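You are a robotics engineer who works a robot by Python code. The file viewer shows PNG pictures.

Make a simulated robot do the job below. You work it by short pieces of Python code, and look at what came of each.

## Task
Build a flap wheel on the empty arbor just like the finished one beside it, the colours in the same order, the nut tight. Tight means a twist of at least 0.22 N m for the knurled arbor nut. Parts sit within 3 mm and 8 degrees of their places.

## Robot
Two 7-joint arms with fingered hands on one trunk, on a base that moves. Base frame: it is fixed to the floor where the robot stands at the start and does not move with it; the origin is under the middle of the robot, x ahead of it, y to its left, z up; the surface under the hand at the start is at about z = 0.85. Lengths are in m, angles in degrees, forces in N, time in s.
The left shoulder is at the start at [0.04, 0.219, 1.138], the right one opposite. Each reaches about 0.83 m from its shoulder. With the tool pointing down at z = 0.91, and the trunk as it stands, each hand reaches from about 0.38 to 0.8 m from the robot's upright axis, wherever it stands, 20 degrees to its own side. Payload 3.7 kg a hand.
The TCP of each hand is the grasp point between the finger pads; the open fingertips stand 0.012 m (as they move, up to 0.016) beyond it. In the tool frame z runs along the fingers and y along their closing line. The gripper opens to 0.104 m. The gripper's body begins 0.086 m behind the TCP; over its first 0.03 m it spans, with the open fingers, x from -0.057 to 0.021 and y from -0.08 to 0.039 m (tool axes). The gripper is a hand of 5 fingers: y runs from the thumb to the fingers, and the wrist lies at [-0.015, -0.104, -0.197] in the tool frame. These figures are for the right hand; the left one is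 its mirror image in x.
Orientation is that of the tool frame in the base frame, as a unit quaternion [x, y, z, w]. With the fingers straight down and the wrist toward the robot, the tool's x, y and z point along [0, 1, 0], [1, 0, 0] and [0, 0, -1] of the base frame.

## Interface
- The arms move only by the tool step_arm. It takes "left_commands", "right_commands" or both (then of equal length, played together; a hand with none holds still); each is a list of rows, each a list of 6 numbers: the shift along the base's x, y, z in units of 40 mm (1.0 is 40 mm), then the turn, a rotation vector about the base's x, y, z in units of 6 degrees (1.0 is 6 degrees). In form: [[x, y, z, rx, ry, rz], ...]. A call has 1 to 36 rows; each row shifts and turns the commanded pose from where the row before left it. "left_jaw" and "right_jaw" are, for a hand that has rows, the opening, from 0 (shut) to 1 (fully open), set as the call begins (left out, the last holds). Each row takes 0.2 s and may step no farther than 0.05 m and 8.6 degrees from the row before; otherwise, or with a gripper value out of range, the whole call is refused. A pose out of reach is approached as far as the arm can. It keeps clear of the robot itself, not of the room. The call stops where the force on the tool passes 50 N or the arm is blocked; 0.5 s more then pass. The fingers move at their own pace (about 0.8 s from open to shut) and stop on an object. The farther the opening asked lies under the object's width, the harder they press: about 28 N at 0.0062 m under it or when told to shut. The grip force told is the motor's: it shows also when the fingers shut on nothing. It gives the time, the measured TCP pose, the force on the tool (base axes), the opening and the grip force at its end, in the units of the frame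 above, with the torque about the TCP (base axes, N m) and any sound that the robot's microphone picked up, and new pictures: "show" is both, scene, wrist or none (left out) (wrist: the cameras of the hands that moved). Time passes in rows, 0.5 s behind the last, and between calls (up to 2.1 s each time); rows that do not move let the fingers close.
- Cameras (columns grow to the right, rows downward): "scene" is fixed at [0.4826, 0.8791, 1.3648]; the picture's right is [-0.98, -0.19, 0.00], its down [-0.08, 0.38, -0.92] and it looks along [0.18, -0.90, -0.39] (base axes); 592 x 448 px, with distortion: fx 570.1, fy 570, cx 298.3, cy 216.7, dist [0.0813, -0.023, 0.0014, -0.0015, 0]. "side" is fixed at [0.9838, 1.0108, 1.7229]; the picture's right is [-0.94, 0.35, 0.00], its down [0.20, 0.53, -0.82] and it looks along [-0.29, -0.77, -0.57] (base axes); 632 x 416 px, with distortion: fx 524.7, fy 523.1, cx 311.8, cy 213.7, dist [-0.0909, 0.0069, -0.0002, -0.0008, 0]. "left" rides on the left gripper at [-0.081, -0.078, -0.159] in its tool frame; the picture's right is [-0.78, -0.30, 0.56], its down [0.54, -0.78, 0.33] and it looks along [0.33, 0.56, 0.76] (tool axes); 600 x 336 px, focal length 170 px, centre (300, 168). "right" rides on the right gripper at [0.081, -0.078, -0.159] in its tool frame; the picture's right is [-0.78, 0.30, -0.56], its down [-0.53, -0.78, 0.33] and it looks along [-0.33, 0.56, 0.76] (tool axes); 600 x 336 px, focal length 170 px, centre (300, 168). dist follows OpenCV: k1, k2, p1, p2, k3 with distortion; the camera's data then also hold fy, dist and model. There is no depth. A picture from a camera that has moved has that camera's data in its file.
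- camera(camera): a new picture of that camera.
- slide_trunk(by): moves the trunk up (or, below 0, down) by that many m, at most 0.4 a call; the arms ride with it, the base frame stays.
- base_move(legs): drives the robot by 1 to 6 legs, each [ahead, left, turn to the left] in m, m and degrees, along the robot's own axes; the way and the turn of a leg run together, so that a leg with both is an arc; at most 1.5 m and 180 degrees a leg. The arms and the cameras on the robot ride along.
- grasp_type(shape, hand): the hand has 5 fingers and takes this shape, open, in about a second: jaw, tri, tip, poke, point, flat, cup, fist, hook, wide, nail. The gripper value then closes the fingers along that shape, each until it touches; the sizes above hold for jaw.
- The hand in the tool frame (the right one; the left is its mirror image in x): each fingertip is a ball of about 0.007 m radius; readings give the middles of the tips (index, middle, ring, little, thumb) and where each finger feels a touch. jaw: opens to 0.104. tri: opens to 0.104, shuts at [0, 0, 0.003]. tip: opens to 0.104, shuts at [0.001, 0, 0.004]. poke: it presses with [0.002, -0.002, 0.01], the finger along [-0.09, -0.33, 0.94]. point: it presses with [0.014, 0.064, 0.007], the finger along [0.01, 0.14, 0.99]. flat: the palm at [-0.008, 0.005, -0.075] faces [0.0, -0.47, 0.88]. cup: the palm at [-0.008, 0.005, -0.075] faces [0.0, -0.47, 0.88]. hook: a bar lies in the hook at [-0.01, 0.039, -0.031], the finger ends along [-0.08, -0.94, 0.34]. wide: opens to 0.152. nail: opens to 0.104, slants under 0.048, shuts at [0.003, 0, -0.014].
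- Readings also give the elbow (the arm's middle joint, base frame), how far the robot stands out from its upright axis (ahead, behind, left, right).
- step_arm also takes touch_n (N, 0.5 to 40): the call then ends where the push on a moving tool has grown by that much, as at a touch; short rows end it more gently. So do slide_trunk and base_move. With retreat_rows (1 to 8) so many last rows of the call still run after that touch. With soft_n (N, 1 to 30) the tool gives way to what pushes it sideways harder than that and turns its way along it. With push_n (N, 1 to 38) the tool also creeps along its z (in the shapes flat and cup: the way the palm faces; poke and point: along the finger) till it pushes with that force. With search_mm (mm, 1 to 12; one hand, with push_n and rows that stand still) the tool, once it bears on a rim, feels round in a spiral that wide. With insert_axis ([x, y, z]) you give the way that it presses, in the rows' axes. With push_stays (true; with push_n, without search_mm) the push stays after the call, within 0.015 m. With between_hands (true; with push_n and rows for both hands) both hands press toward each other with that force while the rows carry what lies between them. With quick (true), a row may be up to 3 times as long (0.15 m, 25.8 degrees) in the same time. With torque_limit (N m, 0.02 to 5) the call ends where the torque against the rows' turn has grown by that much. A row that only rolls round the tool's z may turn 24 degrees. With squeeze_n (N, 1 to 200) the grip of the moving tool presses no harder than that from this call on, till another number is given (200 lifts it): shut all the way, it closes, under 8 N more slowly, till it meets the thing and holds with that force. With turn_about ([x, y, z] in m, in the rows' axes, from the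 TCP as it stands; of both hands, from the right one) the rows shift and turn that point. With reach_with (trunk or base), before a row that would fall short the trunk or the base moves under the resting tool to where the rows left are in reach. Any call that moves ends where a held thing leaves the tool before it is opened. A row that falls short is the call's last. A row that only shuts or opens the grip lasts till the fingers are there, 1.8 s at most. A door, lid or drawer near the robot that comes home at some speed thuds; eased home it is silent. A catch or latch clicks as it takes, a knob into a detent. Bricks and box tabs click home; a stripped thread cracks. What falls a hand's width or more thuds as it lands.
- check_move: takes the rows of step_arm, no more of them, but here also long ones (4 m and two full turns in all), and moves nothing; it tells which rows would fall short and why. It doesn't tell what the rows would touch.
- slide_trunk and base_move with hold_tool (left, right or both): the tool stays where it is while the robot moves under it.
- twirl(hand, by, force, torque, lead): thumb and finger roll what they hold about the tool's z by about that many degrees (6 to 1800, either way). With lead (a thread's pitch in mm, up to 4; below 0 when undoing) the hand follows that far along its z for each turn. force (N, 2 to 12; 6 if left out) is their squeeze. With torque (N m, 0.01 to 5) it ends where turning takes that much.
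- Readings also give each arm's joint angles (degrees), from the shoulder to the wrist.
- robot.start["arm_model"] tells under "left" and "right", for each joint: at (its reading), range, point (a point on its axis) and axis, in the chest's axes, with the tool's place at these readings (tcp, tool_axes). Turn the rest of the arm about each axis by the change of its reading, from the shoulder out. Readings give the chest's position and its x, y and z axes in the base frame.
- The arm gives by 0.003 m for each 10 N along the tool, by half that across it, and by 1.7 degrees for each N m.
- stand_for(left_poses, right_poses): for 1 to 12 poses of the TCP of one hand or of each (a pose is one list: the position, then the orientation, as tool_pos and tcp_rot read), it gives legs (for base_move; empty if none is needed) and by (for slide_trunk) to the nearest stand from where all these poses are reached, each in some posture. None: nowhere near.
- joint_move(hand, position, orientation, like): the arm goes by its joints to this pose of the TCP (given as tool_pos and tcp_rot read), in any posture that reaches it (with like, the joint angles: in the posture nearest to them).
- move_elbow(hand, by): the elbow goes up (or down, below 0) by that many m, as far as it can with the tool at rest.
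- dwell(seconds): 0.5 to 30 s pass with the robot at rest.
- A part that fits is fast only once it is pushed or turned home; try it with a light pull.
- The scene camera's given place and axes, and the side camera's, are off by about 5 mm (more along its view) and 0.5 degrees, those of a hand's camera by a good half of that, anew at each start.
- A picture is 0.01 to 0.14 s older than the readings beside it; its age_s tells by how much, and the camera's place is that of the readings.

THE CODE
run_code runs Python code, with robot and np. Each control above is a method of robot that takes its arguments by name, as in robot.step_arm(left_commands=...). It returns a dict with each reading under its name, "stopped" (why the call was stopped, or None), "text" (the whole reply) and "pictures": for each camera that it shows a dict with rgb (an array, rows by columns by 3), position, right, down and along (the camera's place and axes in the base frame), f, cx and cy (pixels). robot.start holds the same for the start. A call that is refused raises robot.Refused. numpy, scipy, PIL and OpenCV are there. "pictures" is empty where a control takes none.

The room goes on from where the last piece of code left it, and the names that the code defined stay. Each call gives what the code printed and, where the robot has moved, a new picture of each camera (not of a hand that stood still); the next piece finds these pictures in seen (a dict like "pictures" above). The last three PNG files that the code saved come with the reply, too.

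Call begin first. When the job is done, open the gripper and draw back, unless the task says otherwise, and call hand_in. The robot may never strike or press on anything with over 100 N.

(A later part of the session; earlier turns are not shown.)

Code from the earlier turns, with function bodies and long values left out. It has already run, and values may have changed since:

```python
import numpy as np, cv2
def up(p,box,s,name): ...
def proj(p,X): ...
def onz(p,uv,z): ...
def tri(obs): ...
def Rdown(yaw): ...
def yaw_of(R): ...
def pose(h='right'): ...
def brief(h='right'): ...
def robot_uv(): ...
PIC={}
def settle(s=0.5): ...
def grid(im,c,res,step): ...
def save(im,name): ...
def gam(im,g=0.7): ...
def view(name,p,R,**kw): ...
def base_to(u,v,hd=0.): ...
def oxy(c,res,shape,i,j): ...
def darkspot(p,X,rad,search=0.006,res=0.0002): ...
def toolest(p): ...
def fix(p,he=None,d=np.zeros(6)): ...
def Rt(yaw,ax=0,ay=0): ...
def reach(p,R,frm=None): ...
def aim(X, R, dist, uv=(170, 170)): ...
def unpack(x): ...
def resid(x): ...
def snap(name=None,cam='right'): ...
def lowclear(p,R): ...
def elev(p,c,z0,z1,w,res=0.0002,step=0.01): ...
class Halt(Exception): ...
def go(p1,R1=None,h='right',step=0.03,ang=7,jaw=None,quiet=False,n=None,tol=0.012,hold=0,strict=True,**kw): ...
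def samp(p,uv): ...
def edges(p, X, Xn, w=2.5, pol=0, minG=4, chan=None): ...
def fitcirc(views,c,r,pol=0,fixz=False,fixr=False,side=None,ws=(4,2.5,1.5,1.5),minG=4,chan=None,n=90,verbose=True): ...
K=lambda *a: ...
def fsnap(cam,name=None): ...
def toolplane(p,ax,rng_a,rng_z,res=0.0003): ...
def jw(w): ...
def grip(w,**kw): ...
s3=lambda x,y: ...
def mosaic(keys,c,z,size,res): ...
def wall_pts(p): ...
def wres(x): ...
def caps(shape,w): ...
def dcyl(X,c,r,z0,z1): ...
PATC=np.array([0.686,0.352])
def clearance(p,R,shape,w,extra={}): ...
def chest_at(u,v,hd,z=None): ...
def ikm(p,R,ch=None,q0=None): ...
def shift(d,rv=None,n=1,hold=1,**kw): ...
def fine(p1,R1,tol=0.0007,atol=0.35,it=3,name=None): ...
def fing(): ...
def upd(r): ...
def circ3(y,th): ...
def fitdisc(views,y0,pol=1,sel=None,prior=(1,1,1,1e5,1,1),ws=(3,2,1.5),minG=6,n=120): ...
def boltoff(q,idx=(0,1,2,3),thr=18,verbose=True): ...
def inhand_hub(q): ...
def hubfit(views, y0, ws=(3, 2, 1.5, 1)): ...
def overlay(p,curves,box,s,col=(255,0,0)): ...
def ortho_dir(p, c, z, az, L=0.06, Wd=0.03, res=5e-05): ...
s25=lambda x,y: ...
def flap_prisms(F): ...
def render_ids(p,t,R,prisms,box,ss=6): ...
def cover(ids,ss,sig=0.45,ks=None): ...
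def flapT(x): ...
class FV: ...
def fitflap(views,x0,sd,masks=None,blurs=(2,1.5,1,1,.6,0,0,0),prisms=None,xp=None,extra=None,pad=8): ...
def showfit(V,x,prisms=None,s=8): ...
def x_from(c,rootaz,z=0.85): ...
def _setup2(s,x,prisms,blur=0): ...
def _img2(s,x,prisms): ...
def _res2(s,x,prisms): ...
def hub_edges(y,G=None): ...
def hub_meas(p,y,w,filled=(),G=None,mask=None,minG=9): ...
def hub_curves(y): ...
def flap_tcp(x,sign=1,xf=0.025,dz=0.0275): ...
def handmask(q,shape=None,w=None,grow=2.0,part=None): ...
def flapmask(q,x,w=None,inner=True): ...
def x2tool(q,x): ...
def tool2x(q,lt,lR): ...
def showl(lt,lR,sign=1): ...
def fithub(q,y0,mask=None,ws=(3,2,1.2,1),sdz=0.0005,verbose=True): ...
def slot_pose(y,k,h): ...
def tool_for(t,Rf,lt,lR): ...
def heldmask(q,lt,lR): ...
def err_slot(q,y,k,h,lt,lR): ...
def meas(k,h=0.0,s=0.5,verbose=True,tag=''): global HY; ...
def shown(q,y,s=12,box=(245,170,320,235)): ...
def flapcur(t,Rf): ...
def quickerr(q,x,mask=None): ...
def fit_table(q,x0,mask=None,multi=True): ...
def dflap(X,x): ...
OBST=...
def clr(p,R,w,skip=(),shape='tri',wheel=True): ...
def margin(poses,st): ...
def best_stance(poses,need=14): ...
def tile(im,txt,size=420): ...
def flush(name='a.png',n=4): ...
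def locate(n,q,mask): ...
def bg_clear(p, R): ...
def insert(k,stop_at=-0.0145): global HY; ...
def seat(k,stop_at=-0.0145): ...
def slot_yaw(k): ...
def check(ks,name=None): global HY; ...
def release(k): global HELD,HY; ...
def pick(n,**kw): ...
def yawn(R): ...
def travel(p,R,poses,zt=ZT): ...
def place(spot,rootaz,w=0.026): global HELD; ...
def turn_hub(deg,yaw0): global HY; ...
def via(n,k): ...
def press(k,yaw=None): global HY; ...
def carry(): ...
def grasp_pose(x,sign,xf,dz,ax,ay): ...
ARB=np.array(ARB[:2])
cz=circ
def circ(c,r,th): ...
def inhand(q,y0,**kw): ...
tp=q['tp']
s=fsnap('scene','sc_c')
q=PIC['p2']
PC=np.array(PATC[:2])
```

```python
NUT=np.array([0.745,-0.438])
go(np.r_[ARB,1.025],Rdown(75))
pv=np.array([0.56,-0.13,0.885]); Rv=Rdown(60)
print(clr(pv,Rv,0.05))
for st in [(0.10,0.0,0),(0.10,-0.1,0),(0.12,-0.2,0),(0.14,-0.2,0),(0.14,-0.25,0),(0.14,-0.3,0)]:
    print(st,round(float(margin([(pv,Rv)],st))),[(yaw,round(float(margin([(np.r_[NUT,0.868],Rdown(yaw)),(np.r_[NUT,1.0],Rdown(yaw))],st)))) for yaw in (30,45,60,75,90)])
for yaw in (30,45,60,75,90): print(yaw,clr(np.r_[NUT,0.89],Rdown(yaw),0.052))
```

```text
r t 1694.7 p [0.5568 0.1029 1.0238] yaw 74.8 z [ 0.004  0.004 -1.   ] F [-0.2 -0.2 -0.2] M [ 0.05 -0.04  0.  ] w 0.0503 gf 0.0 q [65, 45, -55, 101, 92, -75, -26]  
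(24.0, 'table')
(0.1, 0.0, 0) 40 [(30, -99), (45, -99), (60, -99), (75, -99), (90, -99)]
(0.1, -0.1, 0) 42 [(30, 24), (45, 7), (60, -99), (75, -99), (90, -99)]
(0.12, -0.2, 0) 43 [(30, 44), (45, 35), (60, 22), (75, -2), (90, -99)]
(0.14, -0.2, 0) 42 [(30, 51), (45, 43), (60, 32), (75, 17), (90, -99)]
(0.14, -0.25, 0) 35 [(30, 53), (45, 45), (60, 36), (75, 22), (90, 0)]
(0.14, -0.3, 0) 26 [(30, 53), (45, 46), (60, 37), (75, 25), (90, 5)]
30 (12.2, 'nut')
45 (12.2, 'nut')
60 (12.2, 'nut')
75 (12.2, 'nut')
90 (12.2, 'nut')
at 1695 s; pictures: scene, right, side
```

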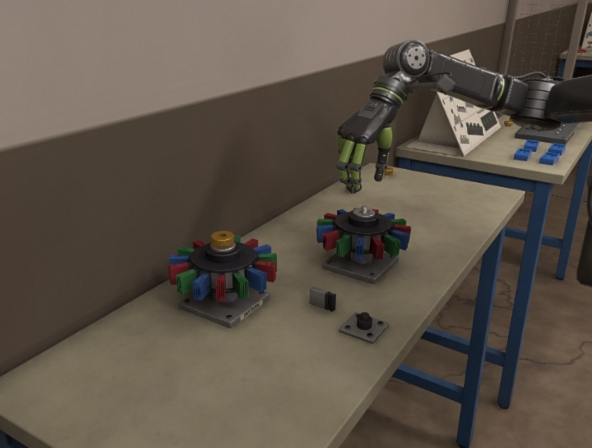

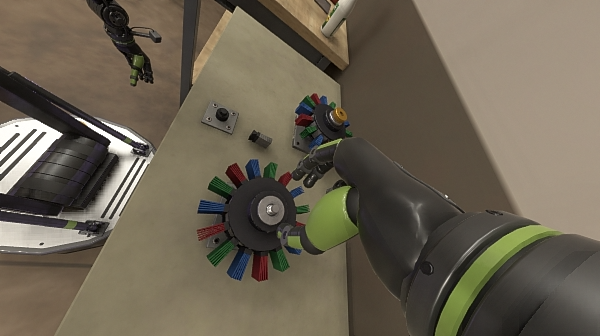

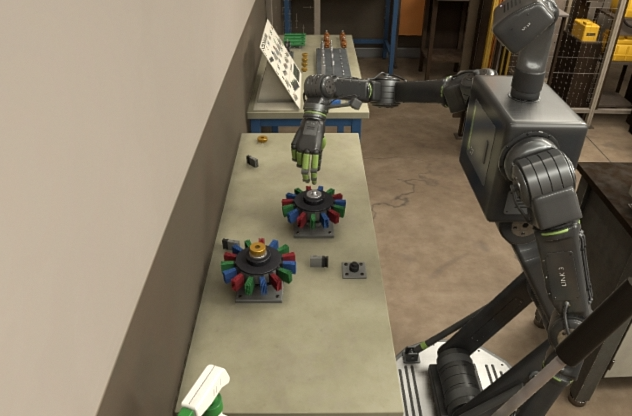

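```python
carry()
base_to(0.13,-0.18,0); print(robot_uv())
pv=np.array([0.56,-0.11,0.885]); Rv=Rdown(60)
print(clr(pv,Rv,0.05))
go(np.r_[pv[:2],1.0],Rv)
q=view('st1',pv,Rv)
up(q,(0,0,600,336),2.6,'b.png')
tile(elev(PIC['p2'],PC,0.87,0.99,0.12,res=0.00015,step=0.005),'p2',size=800)
tile(elev(q,ARB,0.87,0.99,0.12,res=0.00015,step=0.005),'ours',size=800)
flush('a.png',2)
```

```text
base [ 0.1298 -0.1836  0.9   ] None
[ 0.1298 -0.1836  0.9   ]
(24.0, 'table')
r t 1701.4 p [ 0.5593 -0.1099  0.9976] yaw 60.1 z [-0.002 -0.004 -1.   ] F [-0.1  0.2 -0.4] M [ 0.02 -0.    0.02] w 0.0503 gf 0.1 q [67, 18, -68, 106, 59, -75, 21]  
r t 1703.7 p [ 0.5623 -0.1104  0.8908] yaw 59.8 z [-0.002  0.004 -1.   ] F [ 0.4 -0.4  0.1] M [ 0.   -0.01  0.01] w 0.0503 gf 0.0 q [56, 19, -73, 101, 49, -63, 17]
at 1704 s; pictures: scene, right, left, side, b.png, a.png
```

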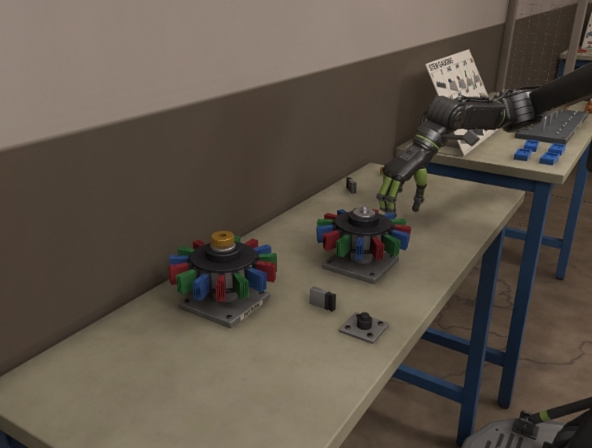

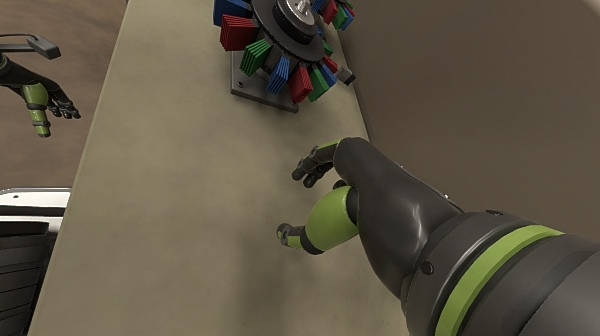

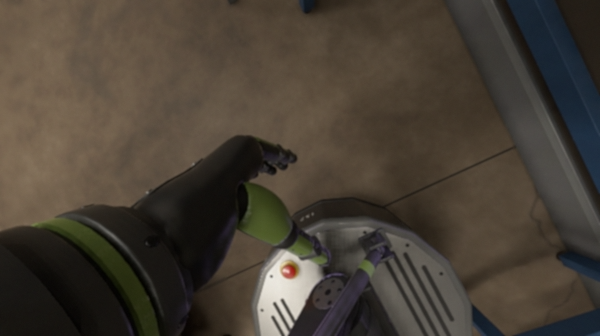

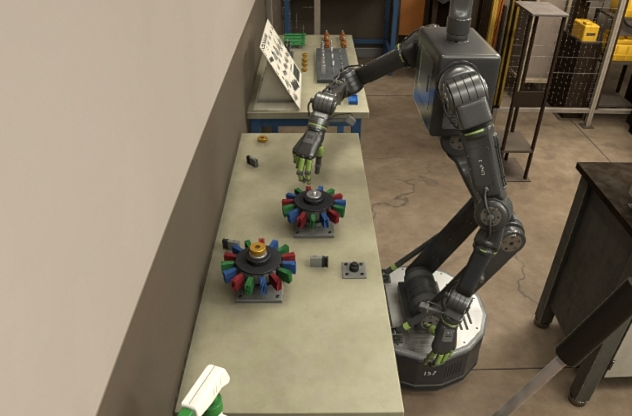

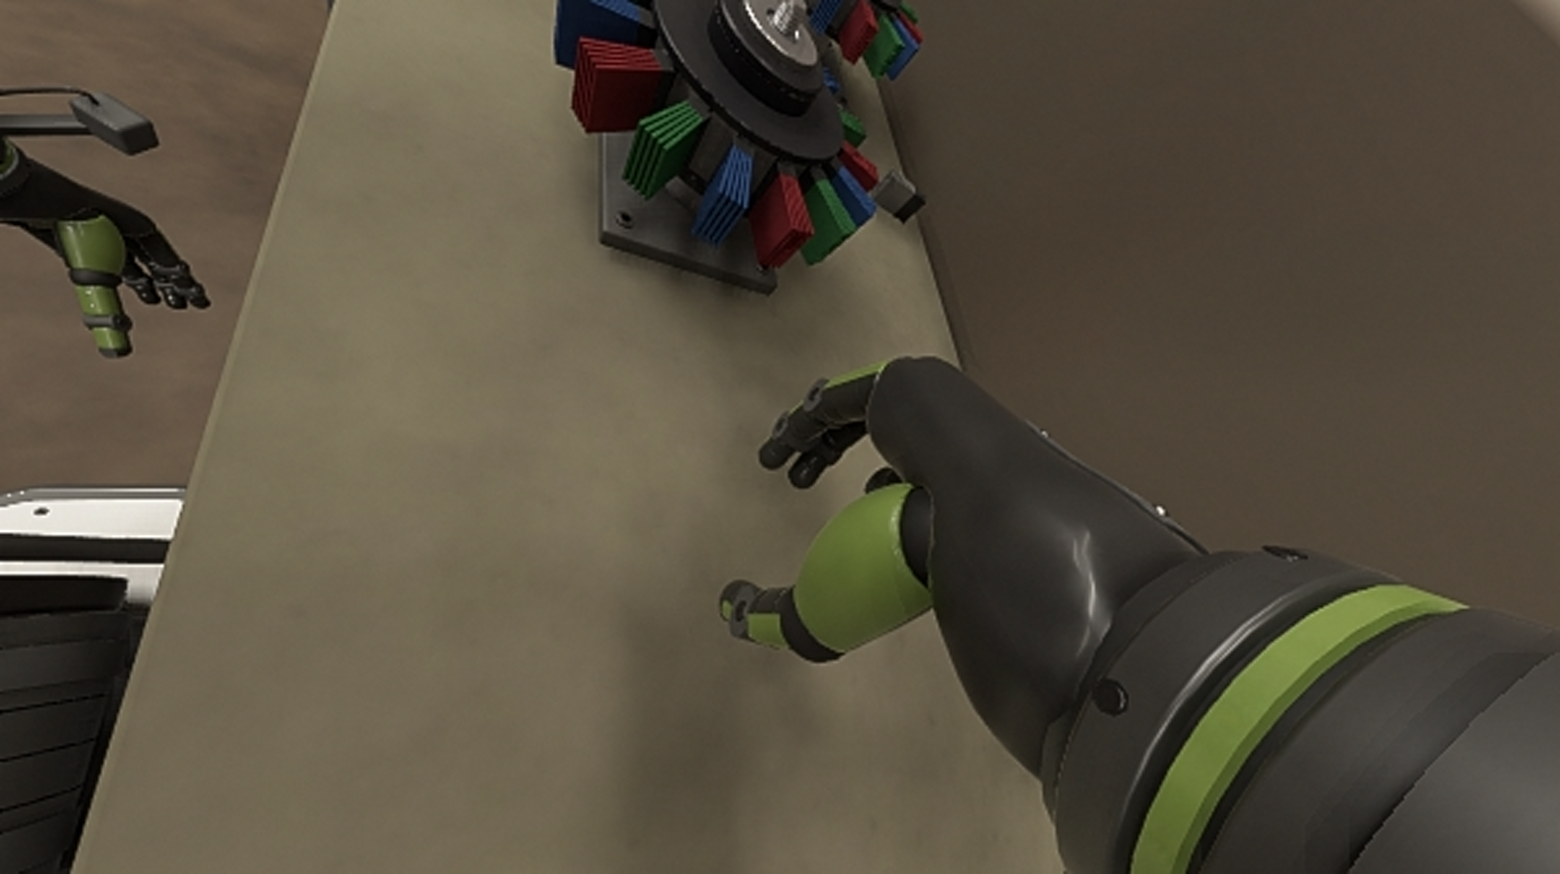

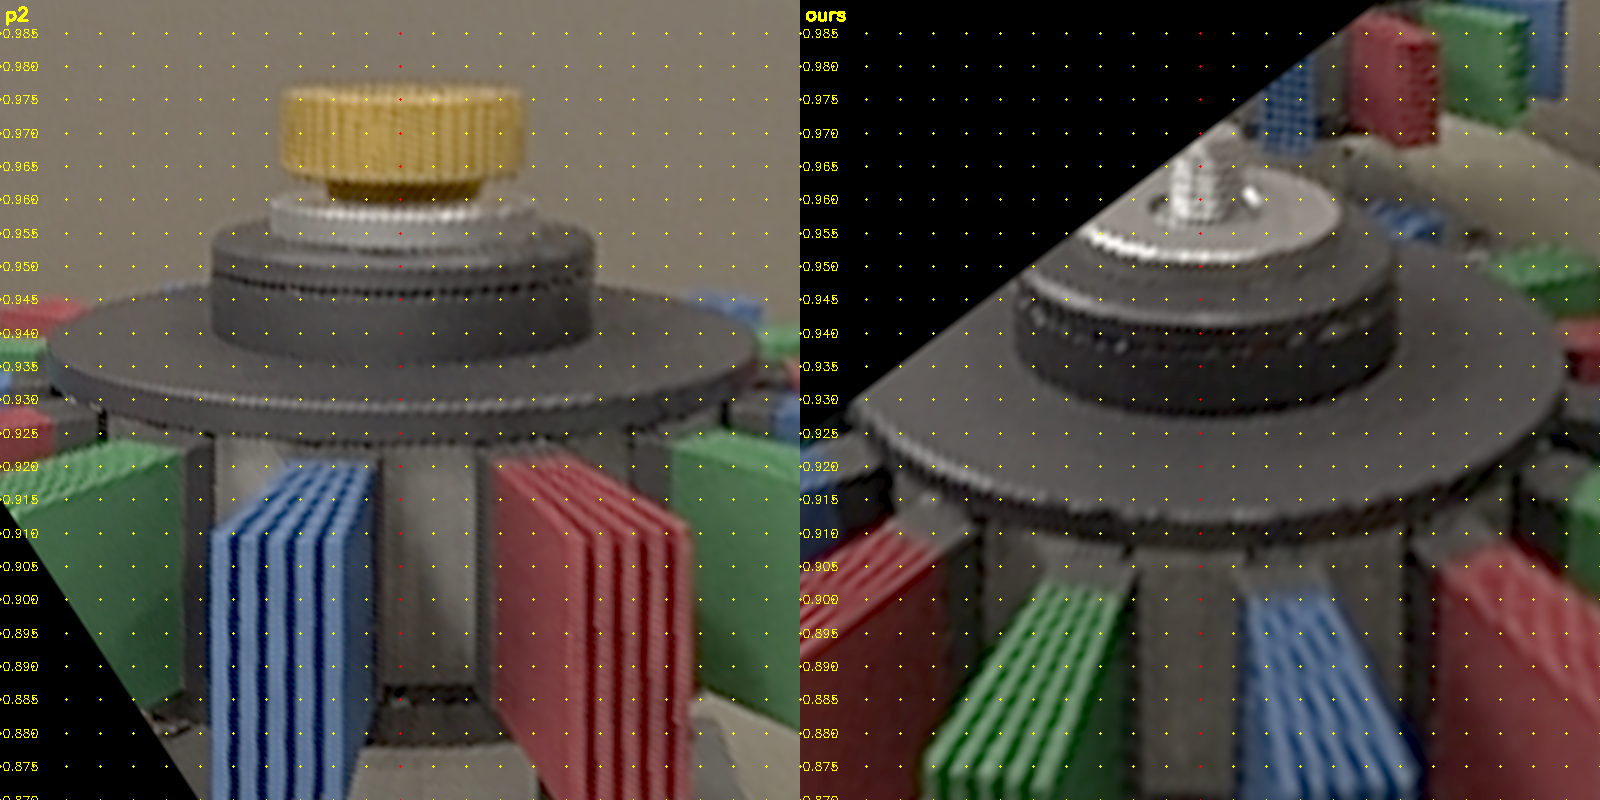

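```python
go(np.r_[pv[:2],0.97],Rdown(50))
P=[(np.r_[NUT+np.array([-0.02,0.0]),0.93],45),(np.r_[NUT+np.array([-0.03,-0.03]),0.915],20),(np.r_[NUT+np.array([-0.06,-0.06]),0.90],50)]
for p,y in P: print(clr(p,Rdown(y),0.05), margin([(p,Rdown(y))],tuple(robot_uv())))
go(np.r_[NUT+np.array([-0.03,0.0]),0.97],Rdown(45))
V=[view('nu%d'%i,p,Rdown(y)) for i,(p,y) in enumerate(P)]
for q in V:
    u0,v0=np.ravel(proj(q,np.r_[NUT,0.86]))[:2]
    tile(overlay(q,[cz(NUT,0.867,0.0185),cz(NUT,0.867,0.006)],(int(u0-35),int(v0-35),int(u0+35),int(v0+35)),8),'',size=560)
flush('a.png',3)
```

```text
r t 1704.8 p [ 0.5612 -0.1091  0.967 ] yaw 50.2 z [-0.002  0.    -1.   ] F [-0.4  0.4  0.1] M [0.01 0.03 0.01] w 0.0503 gf 0.0 q [62, 18, -69, 108, 48, -76, 32]  
(42.5, 'wall') 51.407752278345455
(34.0, 'nut') 59.06912600901467
(31.0, 'nut') 52.84321973423651
r t 1707.9 p [ 0.7115 -0.4386  0.969 ] yaw 44.9 z [ 0.005  0.003 -1.   ] F [ 0.6 -0.6 -0.8] M [ 0.02  0.01 -0.01] w 0.0503 gf 0.2 q [61, 49, -54, 82, 82, -65, -21]  
r t 1710.0 p [ 0.723  -0.4391  0.9301] yaw 44.9 z [-0.002  0.    -1.   ] F [ 0.4 -0.3  0.2] M [-0.01  0.01 -0.03] w 0.0503 gf 0.0 q [60, 46, -56, 75, 82, -61, -25]  
r t 1711.6 p [ 0.7167 -0.4686  0.9148] yaw 20.3 z [-0.002 -0.004 -1.   ] F [-1.1  0.7 -0.5] M [-0.01  0.02 -0.02] w 0.0503 gf 0.1 q [55, 52, -57, 86, 63, -56, 10]  
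r t 1713.4 p [ 0.6845 -0.4977  0.899 ] yaw 49.7 z [-0.001  0.004 -1.   ] F [-0.4  0.1 -0.2] M [-0.02 -0.02 -0.02] w 0.0503 gf 0.0 q [52, 54, -53, 76, 92, -60, -40]
at 1713 s; pictures: scene, right, side, a.png
```

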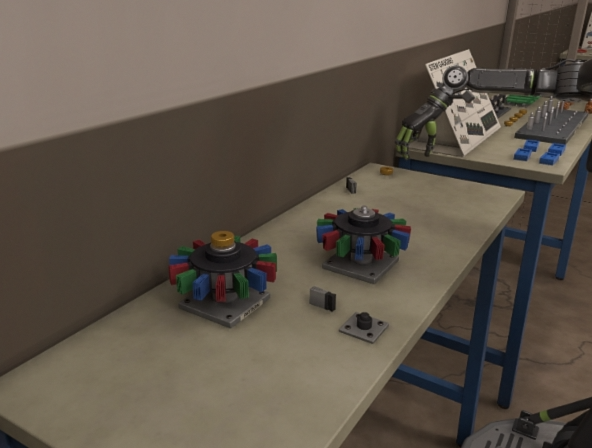

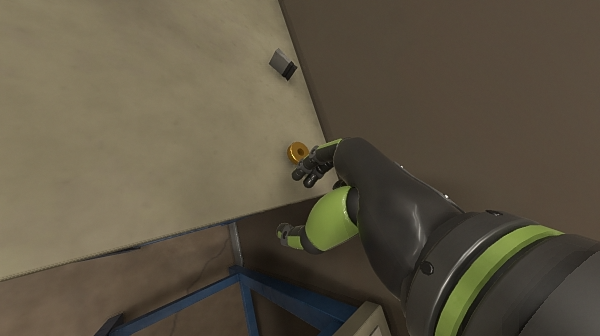

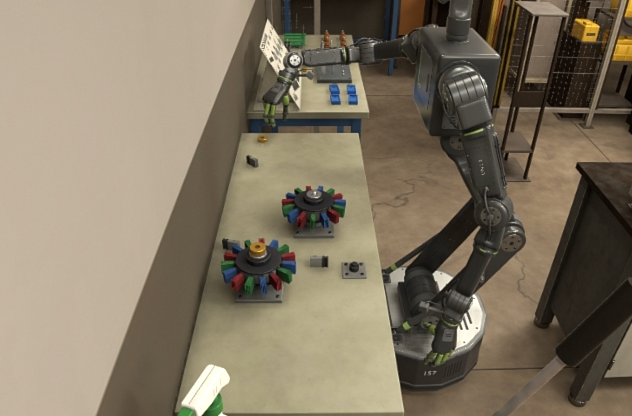

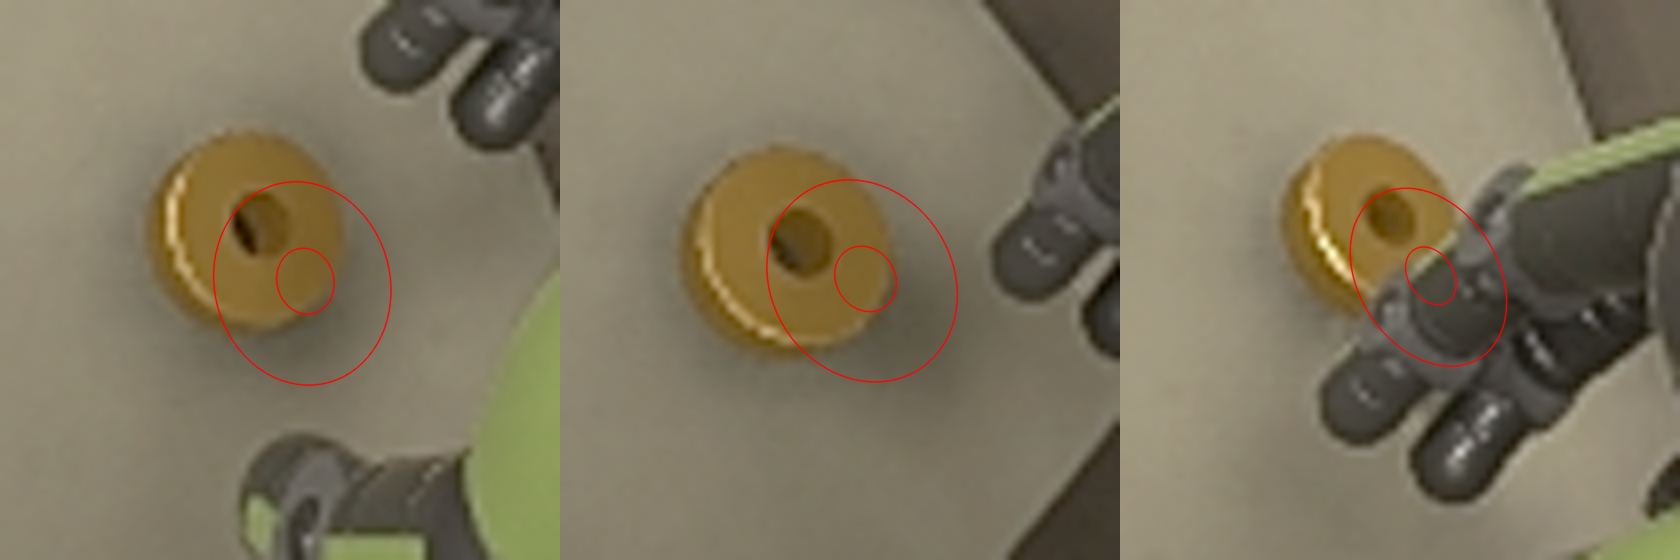

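```python
obs=[]
for q,(a,b) in zip(V,[(261,223),(242,243),(270,217)]):
    u0,v0=np.ravel(proj(q,np.r_[NUT,0.86]))[:2]
    obs.append((q,(int(u0-35)+a/8-0.5,int(v0-35)+b/8-0.5)))
print(tri(obs))
for q,uv in obs: print(onz(q,uv,0.867))
c0=np.ravel(onz(obs[0][0],obs[0][1],0.867))
x=fitcirc(V,c0,0.006); 
NUT=x[:2].copy()
for q in V:
    u0,v0=np.ravel(proj(q,np.r_[NUT,0.86]))[:2]
    tile(overlay(q,[cz(NUT,x[2],0.0185),cz(NUT,x[2],0.006),cz(NUT,0.854,0.0185)],(int(u0-25),int(v0-25),int(u0+25),int(v0+25)),11),'',size=560)
flush('a.png',3)
```

```text
(array([ 0.7395, -0.4256,  0.8673]), [array([-0.1,  0.2]), array([-0.2, -0.2]), array([0.2, 0. ])])
[ 0.74   -0.4254  0.867 ]
[ 0.7397 -0.426   0.867 ]
[ 0.7392 -0.4255  0.867 ]
circle [ 0.7395 -0.4257  0.8673  0.0061] n [87, 84, 82] mad 0.10
at 1713 s; pictures: a.png
```

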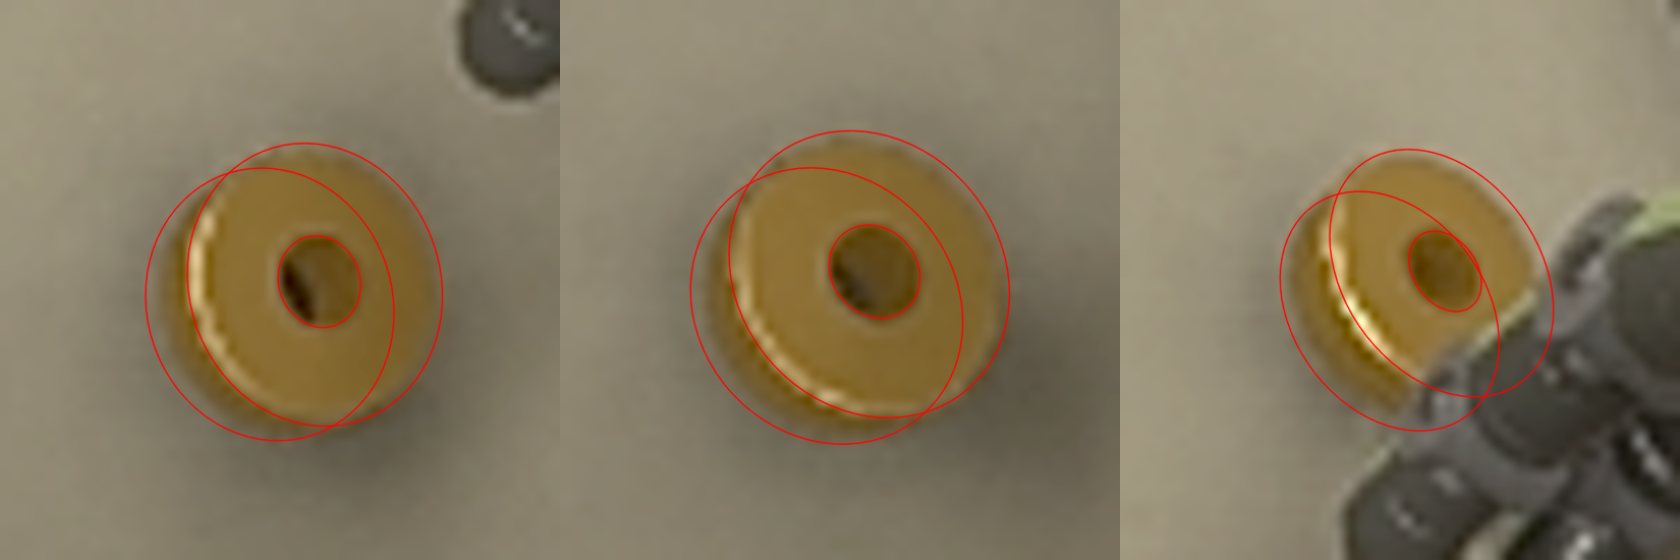

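```python
OBST.pop('nut',None)
R=Rdown(45); ydir=np.array([np.cos(np.radians(45)),np.sin(np.radians(45))])
TGN=NUT+0.0006*ydir
print(clr(np.r_[TGN,0.866],R,0.05), clr(np.r_[TGN,0.95],R,0.05))
grip(0.049,squeeze_n=12)
go(np.r_[TGN+np.array([-0.01,-0.01]),0.91],R)
go(np.r_[TGN,0.888],R)
q=fine(np.r_[TGN,0.887],R,name='nu3'); print(q['tp'],fitcirc([q],np.r_[NUT,0.8673],0.006,fixz=True,verbose=False))
p,_=pose(); shift(np.r_[TGN-p[:2],0.8675-p[2]],n=8,hold=1,touch_n=3); brief()
q=fine(np.r_[TGN,0.8662],R,tol=0.0007,name='nu4'); print(q['tp'],fitcirc([q],np.r_[NUT,0.8673],0.006,fixz=True,verbose=False))
up(q,(240,140,360,260),9,'a.png')
```

```text
(5.0, 'table') (27.5, 'wall')
r t 1715.1 p [ 0.7306 -0.432   0.9101] yaw 44.9 z [-0.003 -0.005 -1.   ] F [-0.6  0.1 -0.4] M [-0.02 -0.01  0.01] w 0.05 gf 0.1 q [59, 44, -58, 72, 82, -58, -27]  
r t 1715.8 p [ 0.74   -0.4267  0.8871] yaw 44.9 z [ 0.006  0.001 -1.   ] F [-0.4  0.2  0.2] M [ 0.02 -0.   -0.03] w 0.05 gf 0.0 q [58, 41, -58, 68, 82, -56, -30]  
[ 0.7402 -0.4252  0.8876] [ 0.7396 -0.425   0.8673  0.0061]
r t 1719.5 p [ 0.741  -0.4284  0.8678] yaw 44.9 z [-0.003 -0.003 -1.   ] F [0.3 0.7 0.3] M [ 0.02  0.04 -0.02] w 0.05 gf 0.0 q [57, 40, -58, 65, 82, -55, -32]  
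[ 0.7406 -0.4252  0.8653] [ 0.7401 -0.4251  0.8673  0.006 ]
at 1723 s; pictures: scene, right, side, a.png
```

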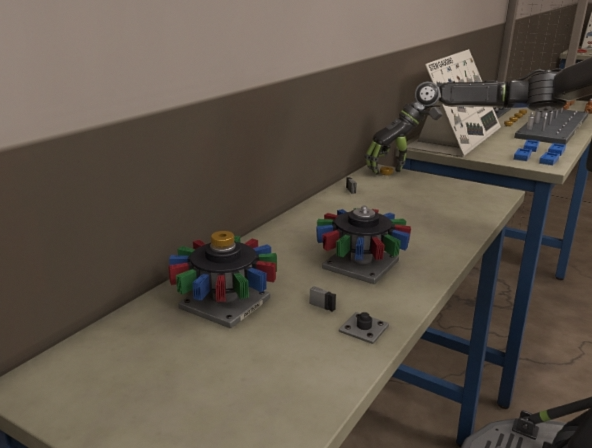

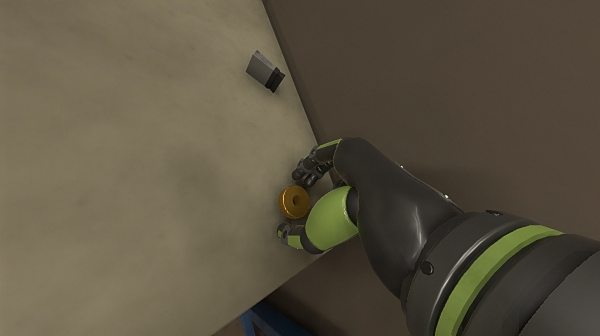

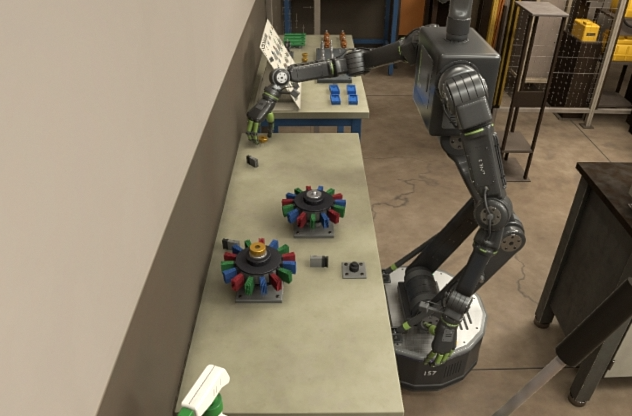

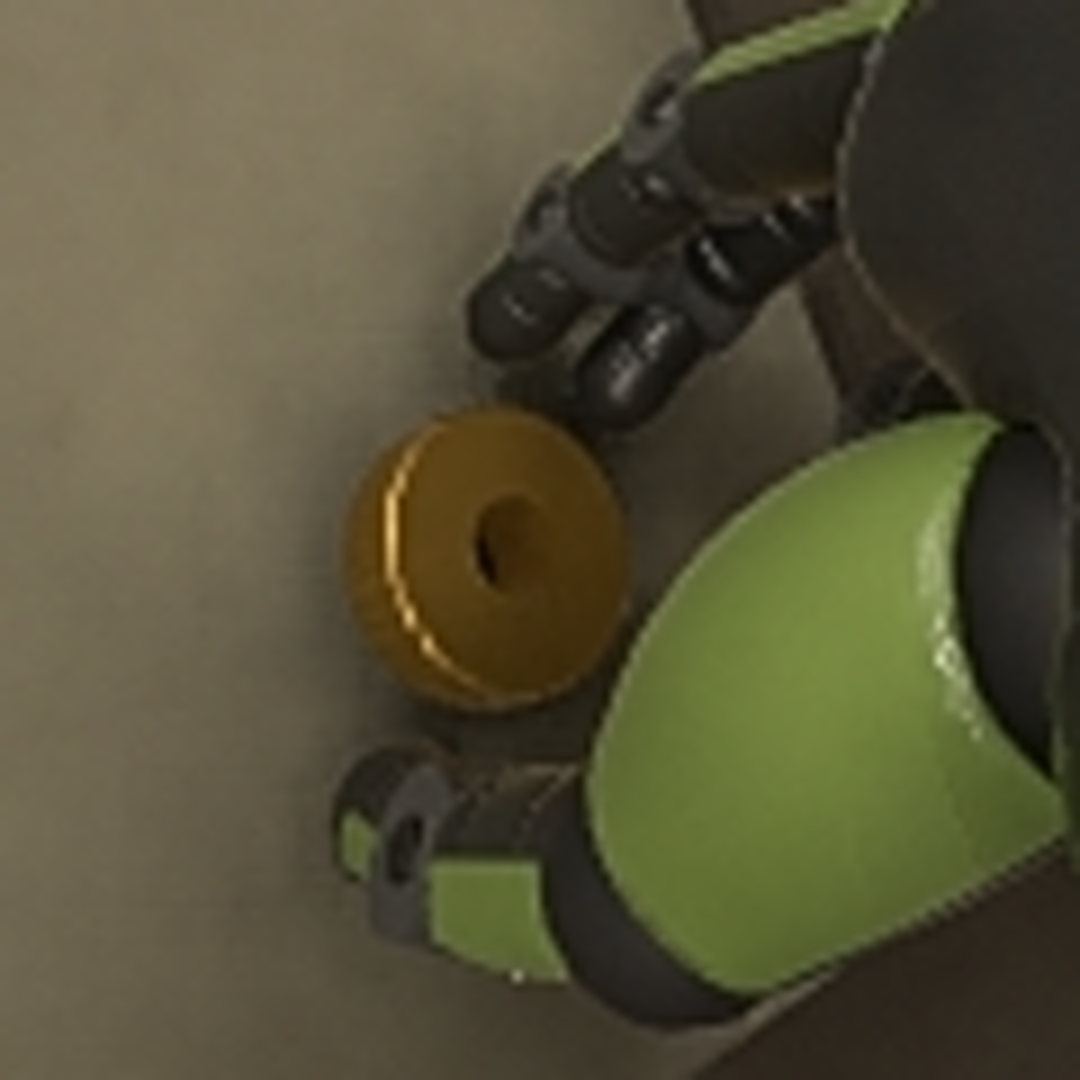

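```python
grip(0.0,squeeze_n=12); settle(0.6); brief(); fing()
q=snap('nu5'); print(q['tp'],fitcirc([q],np.r_[NUT,0.8673],0.006,fixz=True,verbose=False))
shift([0,0,0.012],n=6,hold=2); brief(); fing()
q2=snap('nu6'); tp=q2['tp']; print(tp,fitcirc([q2],np.r_[tp[:2],tp[2]+0.002],0.006,fixz=True,verbose=False))
for k in (q,q2): tile(overlay(k,[],(265,170,325,230),13),'',size=800)
flush('a.png',2)
```

```text
r t 1725.6 p [ 0.7409 -0.4261  0.8652] yaw 45.0 z [ 0.002 -0.    -1.   ] F [ 0.3  0.2 -0.5] M [ 0.03 -0.02 -0.03] w 0.0277 gf 11.7 q [56, 40, -58, 65, 82, -54, -32]  
 tips [[0.0096, 0.0201, 0.0041], [-0.0087, 0.0203, 0.0038], [-0.0251, -0.0054, -0.0648], [-0.0369, -0.0057, -0.0695], [0.0006, -0.0236, 0.0031]] touch [[0.0078, 0.0145, 0.0044], [-0.0068, 0.0161, 0.0034], None, None, [-0.0011, -0.0176, 0.0031]]
[ 0.7406 -0.4253  0.8651] [ 0.7396 -0.4263  0.8673  0.0063]
r t 1727.3 p [ 0.7398 -0.4245  0.8781] yaw 45.0 z [ 0.002 -0.    -1.   ] F [-0.5  0.2 -0.9] M [-0.03  0.01 -0.02] w 0.0276 gf 12.3 q [57, 40, -58, 66, 82, -55, -31]  
 tips [[0.0096, 0.0201, 0.0041], [-0.0087, 0.0203, 0.0038], [-0.0251, -0.004, -0.0657], [-0.0371, -0.0048, -0.0705], [0.0006, -0.0236, 0.0031]] touch [[0.0079, 0.0146, 0.0037], [-0.0064, 0.0163, 0.0043], None, None, [-0.0012, -0.0182, 0.0031]]
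[ 0.7403 -0.4249  0.8788] [ 0.7393 -0.4261  0.8808  0.0062]
at 1727 s; pictures: scene, right, side, a.png
```

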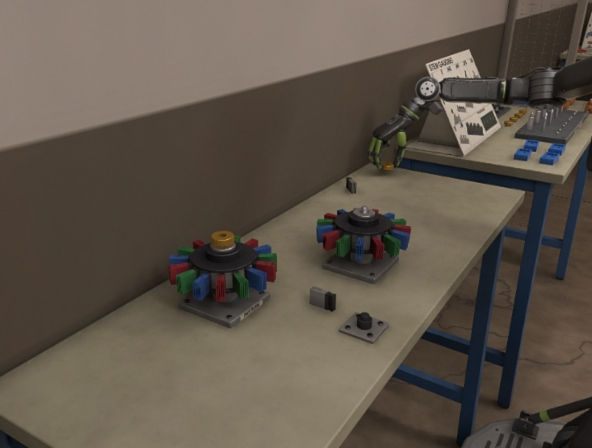

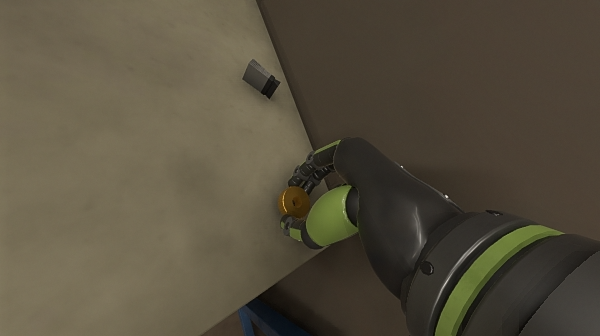

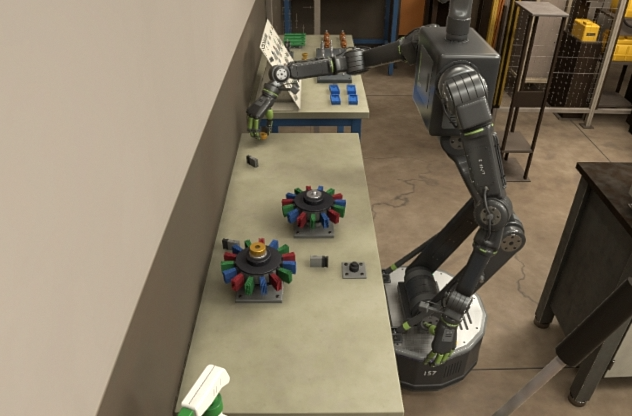

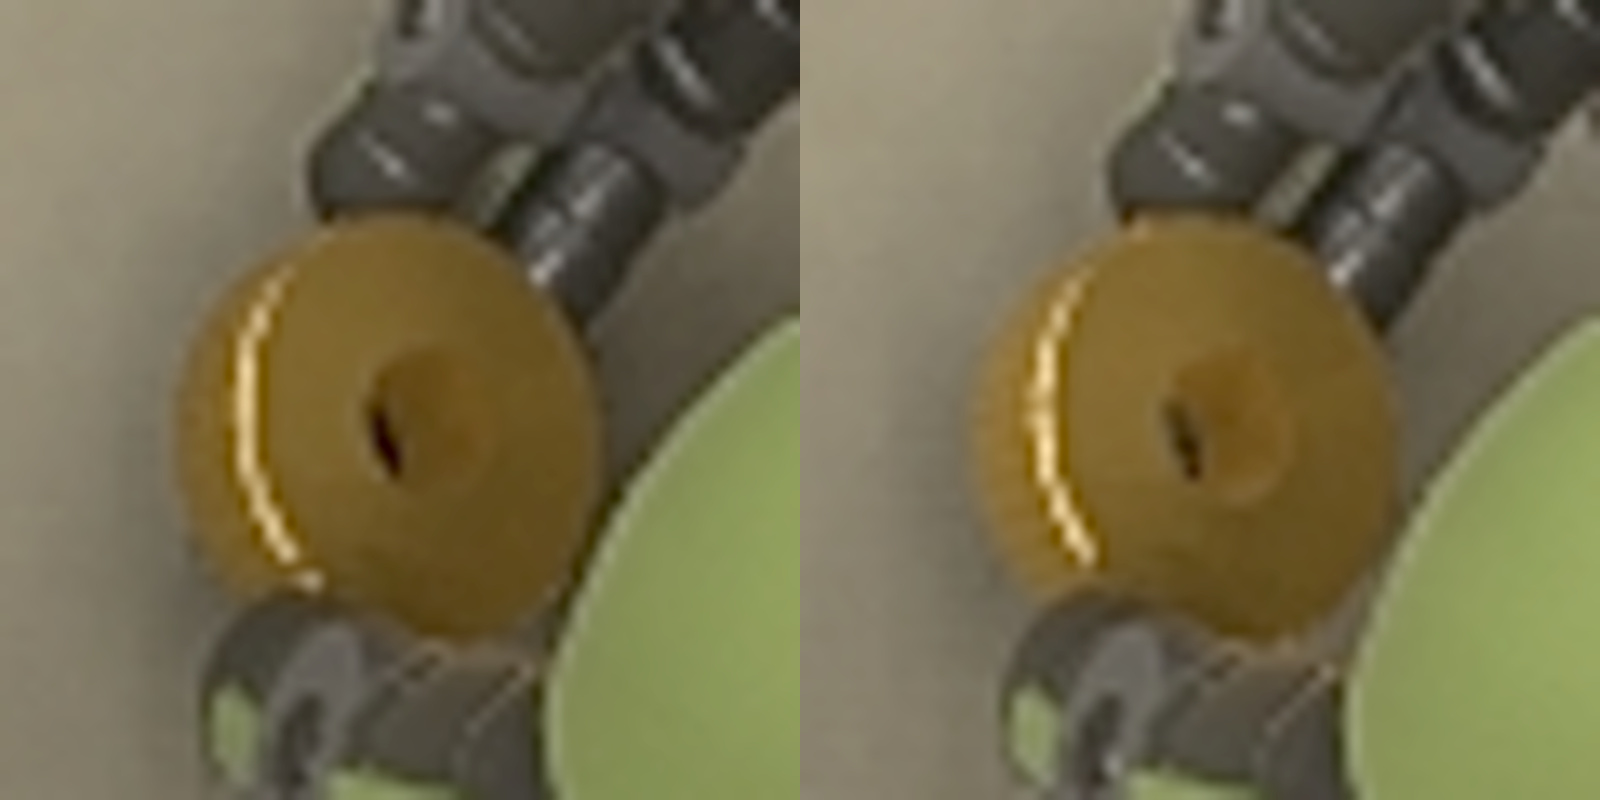

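```python
p,_=pose()
go(np.r_[p[:2]+np.array([-0.03,0.0]),0.96],Rdown(45),step=0.015)
go(np.array([0.62,-0.36,1.025]),Rdown(45),step=0.015); fing()
yaws=(-40,-20,0,20,40,60,80,100,120,135)
print(yaws)
for st in [(0.08,0.24,0),(0.06,0.24,0),(0.06,0.18,0),(0.06,0.12,0),(0.08,0.15,0),(0.06,0.28,-10),(0.06,0.2,-10),(0.06,0.1,-10),(0.10,0.1,0),(0.06,0.05,0)]:
    print(st,[round(float(margin([(np.r_[ARB,0.98],Rdown(y))],st))) for y in yaws])
```

```text
r t 1729.0 p [ 0.7086 -0.427   0.9583] yaw 44.8 z [-0.003 -0.003 -1.   ] F [ 0.1 -0.3 -1.7] M [-0.02  0.02  0.  ] w 0.0276 gf 11.9 q [62, 49, -57, 82, 82, -63, -19]  
r t 1731.4 p [ 0.6222 -0.3572  1.0253] yaw 45.0 z [-0.006  0.001 -1.   ] F [-1.4  0.  -1.2] M [ 0.01  0.   -0.02] w 0.0273 gf 11.8 q [64, 54, -56, 109, 77, -70, 5]  
 tips [[0.0096, 0.0201, 0.0041], [-0.0087, 0.0203, 0.0038], [-0.0251, -0.004, -0.0657], [-0.0371, -0.0048, -0.0705], [0.0006, -0.0236, 0.0031]] touch [[0.0086, 0.015, 0.0042], [-0.0079, 0.0163, 0.0044], None, None, [-0.0015, -0.0189, 0.0028]]
(-40, -20, 0, 20, 40, 60, 80, 100, 120, 135)
(0.08, 0.24, 0) [13, 22, 25, 26, 31, 38, 48, 39, 27, 19]
(0.06, 0.24, 0) [15, 23, 29, 31, 36, 43, 49, 37, 25, 17]
(0.06, 0.18, 0) [14, 21, 32, 33, 37, 44, 51, 40, 28, 19]
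(0.06, 0.12, 0) [13, 20, 30, 37, 40, 47, 52, 42, 30, 21]
(0.08, 0.15, 0) [13, 19, 29, 30, 34, 40, 49, 43, 31, 22]
(0.06, 0.28, -10) [19, 29, 37, 39, 46, 54, 43, 31, 19, 10]
(0.06, 0.2, -10) [17, 25, 36, 41, 46, 52, 47, 35, 23, 14]
(0.06, 0.1, -10) [15, 23, 30, 35, 38, 38, 34, 28, 19, 3]
(0.1, 0.1, 0) [12, 17, 26, 31, 33, 38, 46, 46, 34, 26]
(0.06, 0.05, 0) [12, 19, 29, 39, 42, 43, 41, 36, 29, 21]
at 1731 s; pictures: scene, right, side
```

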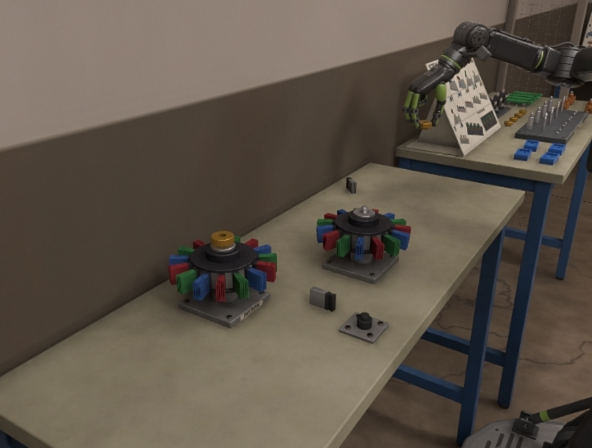

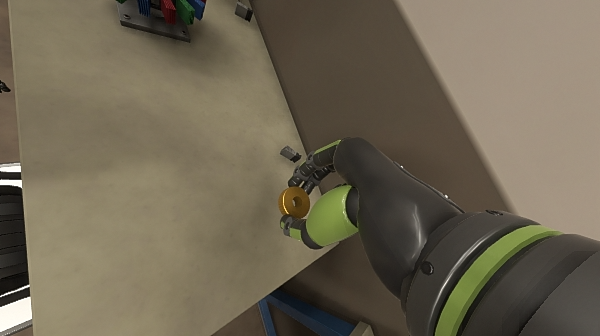

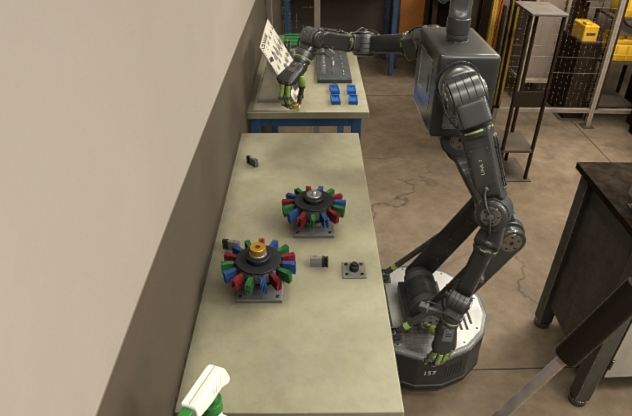

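```python
base_to(0.065,0.17,0); print(robot_uv()); fing()
def yd(y): return np.array([np.cos(np.radians(y)),np.sin(np.radians(y))])
def meas_nut(q,dz=0.0023):
    tp=q['tp']; y=yaw_of(q['tR'])
    c=np.r_[tp[:2]-0.0015*yd(y),tp[2]+dz]
    h=fitcirc([q],c,0.0061,fixz=True,fixr=True,verbose=False,minG=2)
    f=fitcirc([q],np.r_[ARB,0.938],0.0533,fixz=True,verbose=False)
    w=fitcirc([q],np.r_[ARB,0.9585],0.020,fixz=True,fixr=True,verbose=False)
    print('tp',tp,'yaw %.1f'%y,'hole',h[:2],'flange',f[[0,1,3]],'washer',w[:2])
    return h,f,w
R=Rdown(20)
go(np.r_[ARB+0.0015*yd(20),1.025],R,step=0.02)
go(np.r_[ARB+0.0015*yd(20),1.0],R)
q1=fine(np.r_[ARB+0.0015*yd(20),0.998],R,name='nu7'); meas_nut(q1)
R=Rdown(110)
go(np.r_[ARB+0.0015*yd(110),0.999],R)
q2=fine(np.r_[ARB+0.0015*yd(110),0.998],R,name='nu8'); meas_nut(q2)
for q in (q1,q2):
    tp=q['tp']; y=yaw_of(q['tR'])
    tile(overlay(q,[cz(ARB,0.9585,0.020),cz(ARB,0.9535,0.0285),cz(ARB,0.971,0.006),cz(tp[:2]-0.0015*yd(y),tp[2]+0.0023,0.006)],(250,165,330,245),10),'',size=800)
flush('a.png',2)
```

```text
base [ 0.065   0.1798 -0.4   ] None
[ 0.065   0.1798 -0.4   ]
 tips [[0.0096, 0.0201, 0.0041], [-0.0075, 0.0206, 0.0046], [-0.0251, -0.004, -0.0657], [-0.0371, -0.0048, -0.0705], [0.0005, -0.0231, 0.0032]] touch [[0.0077, 0.0149, 0.0036], [-0.0061, 0.0158, 0.0045], None, None, [-0.0007, -0.0178, 0.0029]]
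r t 1736.1 p [0.5579 0.1022 1.0266] yaw 19.9 z [-0.003 -0.001 -1.   ] F [-0.4 -0.  -0.8] M [0.   0.02 0.  ] w 0.0277 gf 11.4 q [68, 34, -63, 113, 50, -86, 48]  
r t 1736.8 p [0.5585 0.1073 0.9985] yaw 19.9 z [ 0.001  0.002 -1.   ] F [-0.1  0.1 -1.4] M [ 0.   -0.04 -0.02] w 0.0277 gf 11.5 q [65, 34, -64, 113, 46, -84, 49]  
tp [0.558  0.1022 0.9989] yaw 20.2 hole [0.5568 0.1013] flange [0.5571 0.102  0.0532] washer [0.5559 0.1021]
r t 1744.3 p [0.5548 0.1057 0.9975] yaw 109.8 z [-0.001  0.004 -1.   ] F [ 1.2 -0.2 -0.6] M [-0.04 -0.   -0.01] w 0.0274 gf 11.7 q [71, 27, -62, 78, 102, -88, -63]  
tp [0.5561 0.1044 0.9991] yaw 109.7 hole [0.5573 0.1033] flange [0.557  0.1045 0.0533] washer [0.5563 0.103 ]
at 1748 s; pictures: scene, right, left, side, a.png
```

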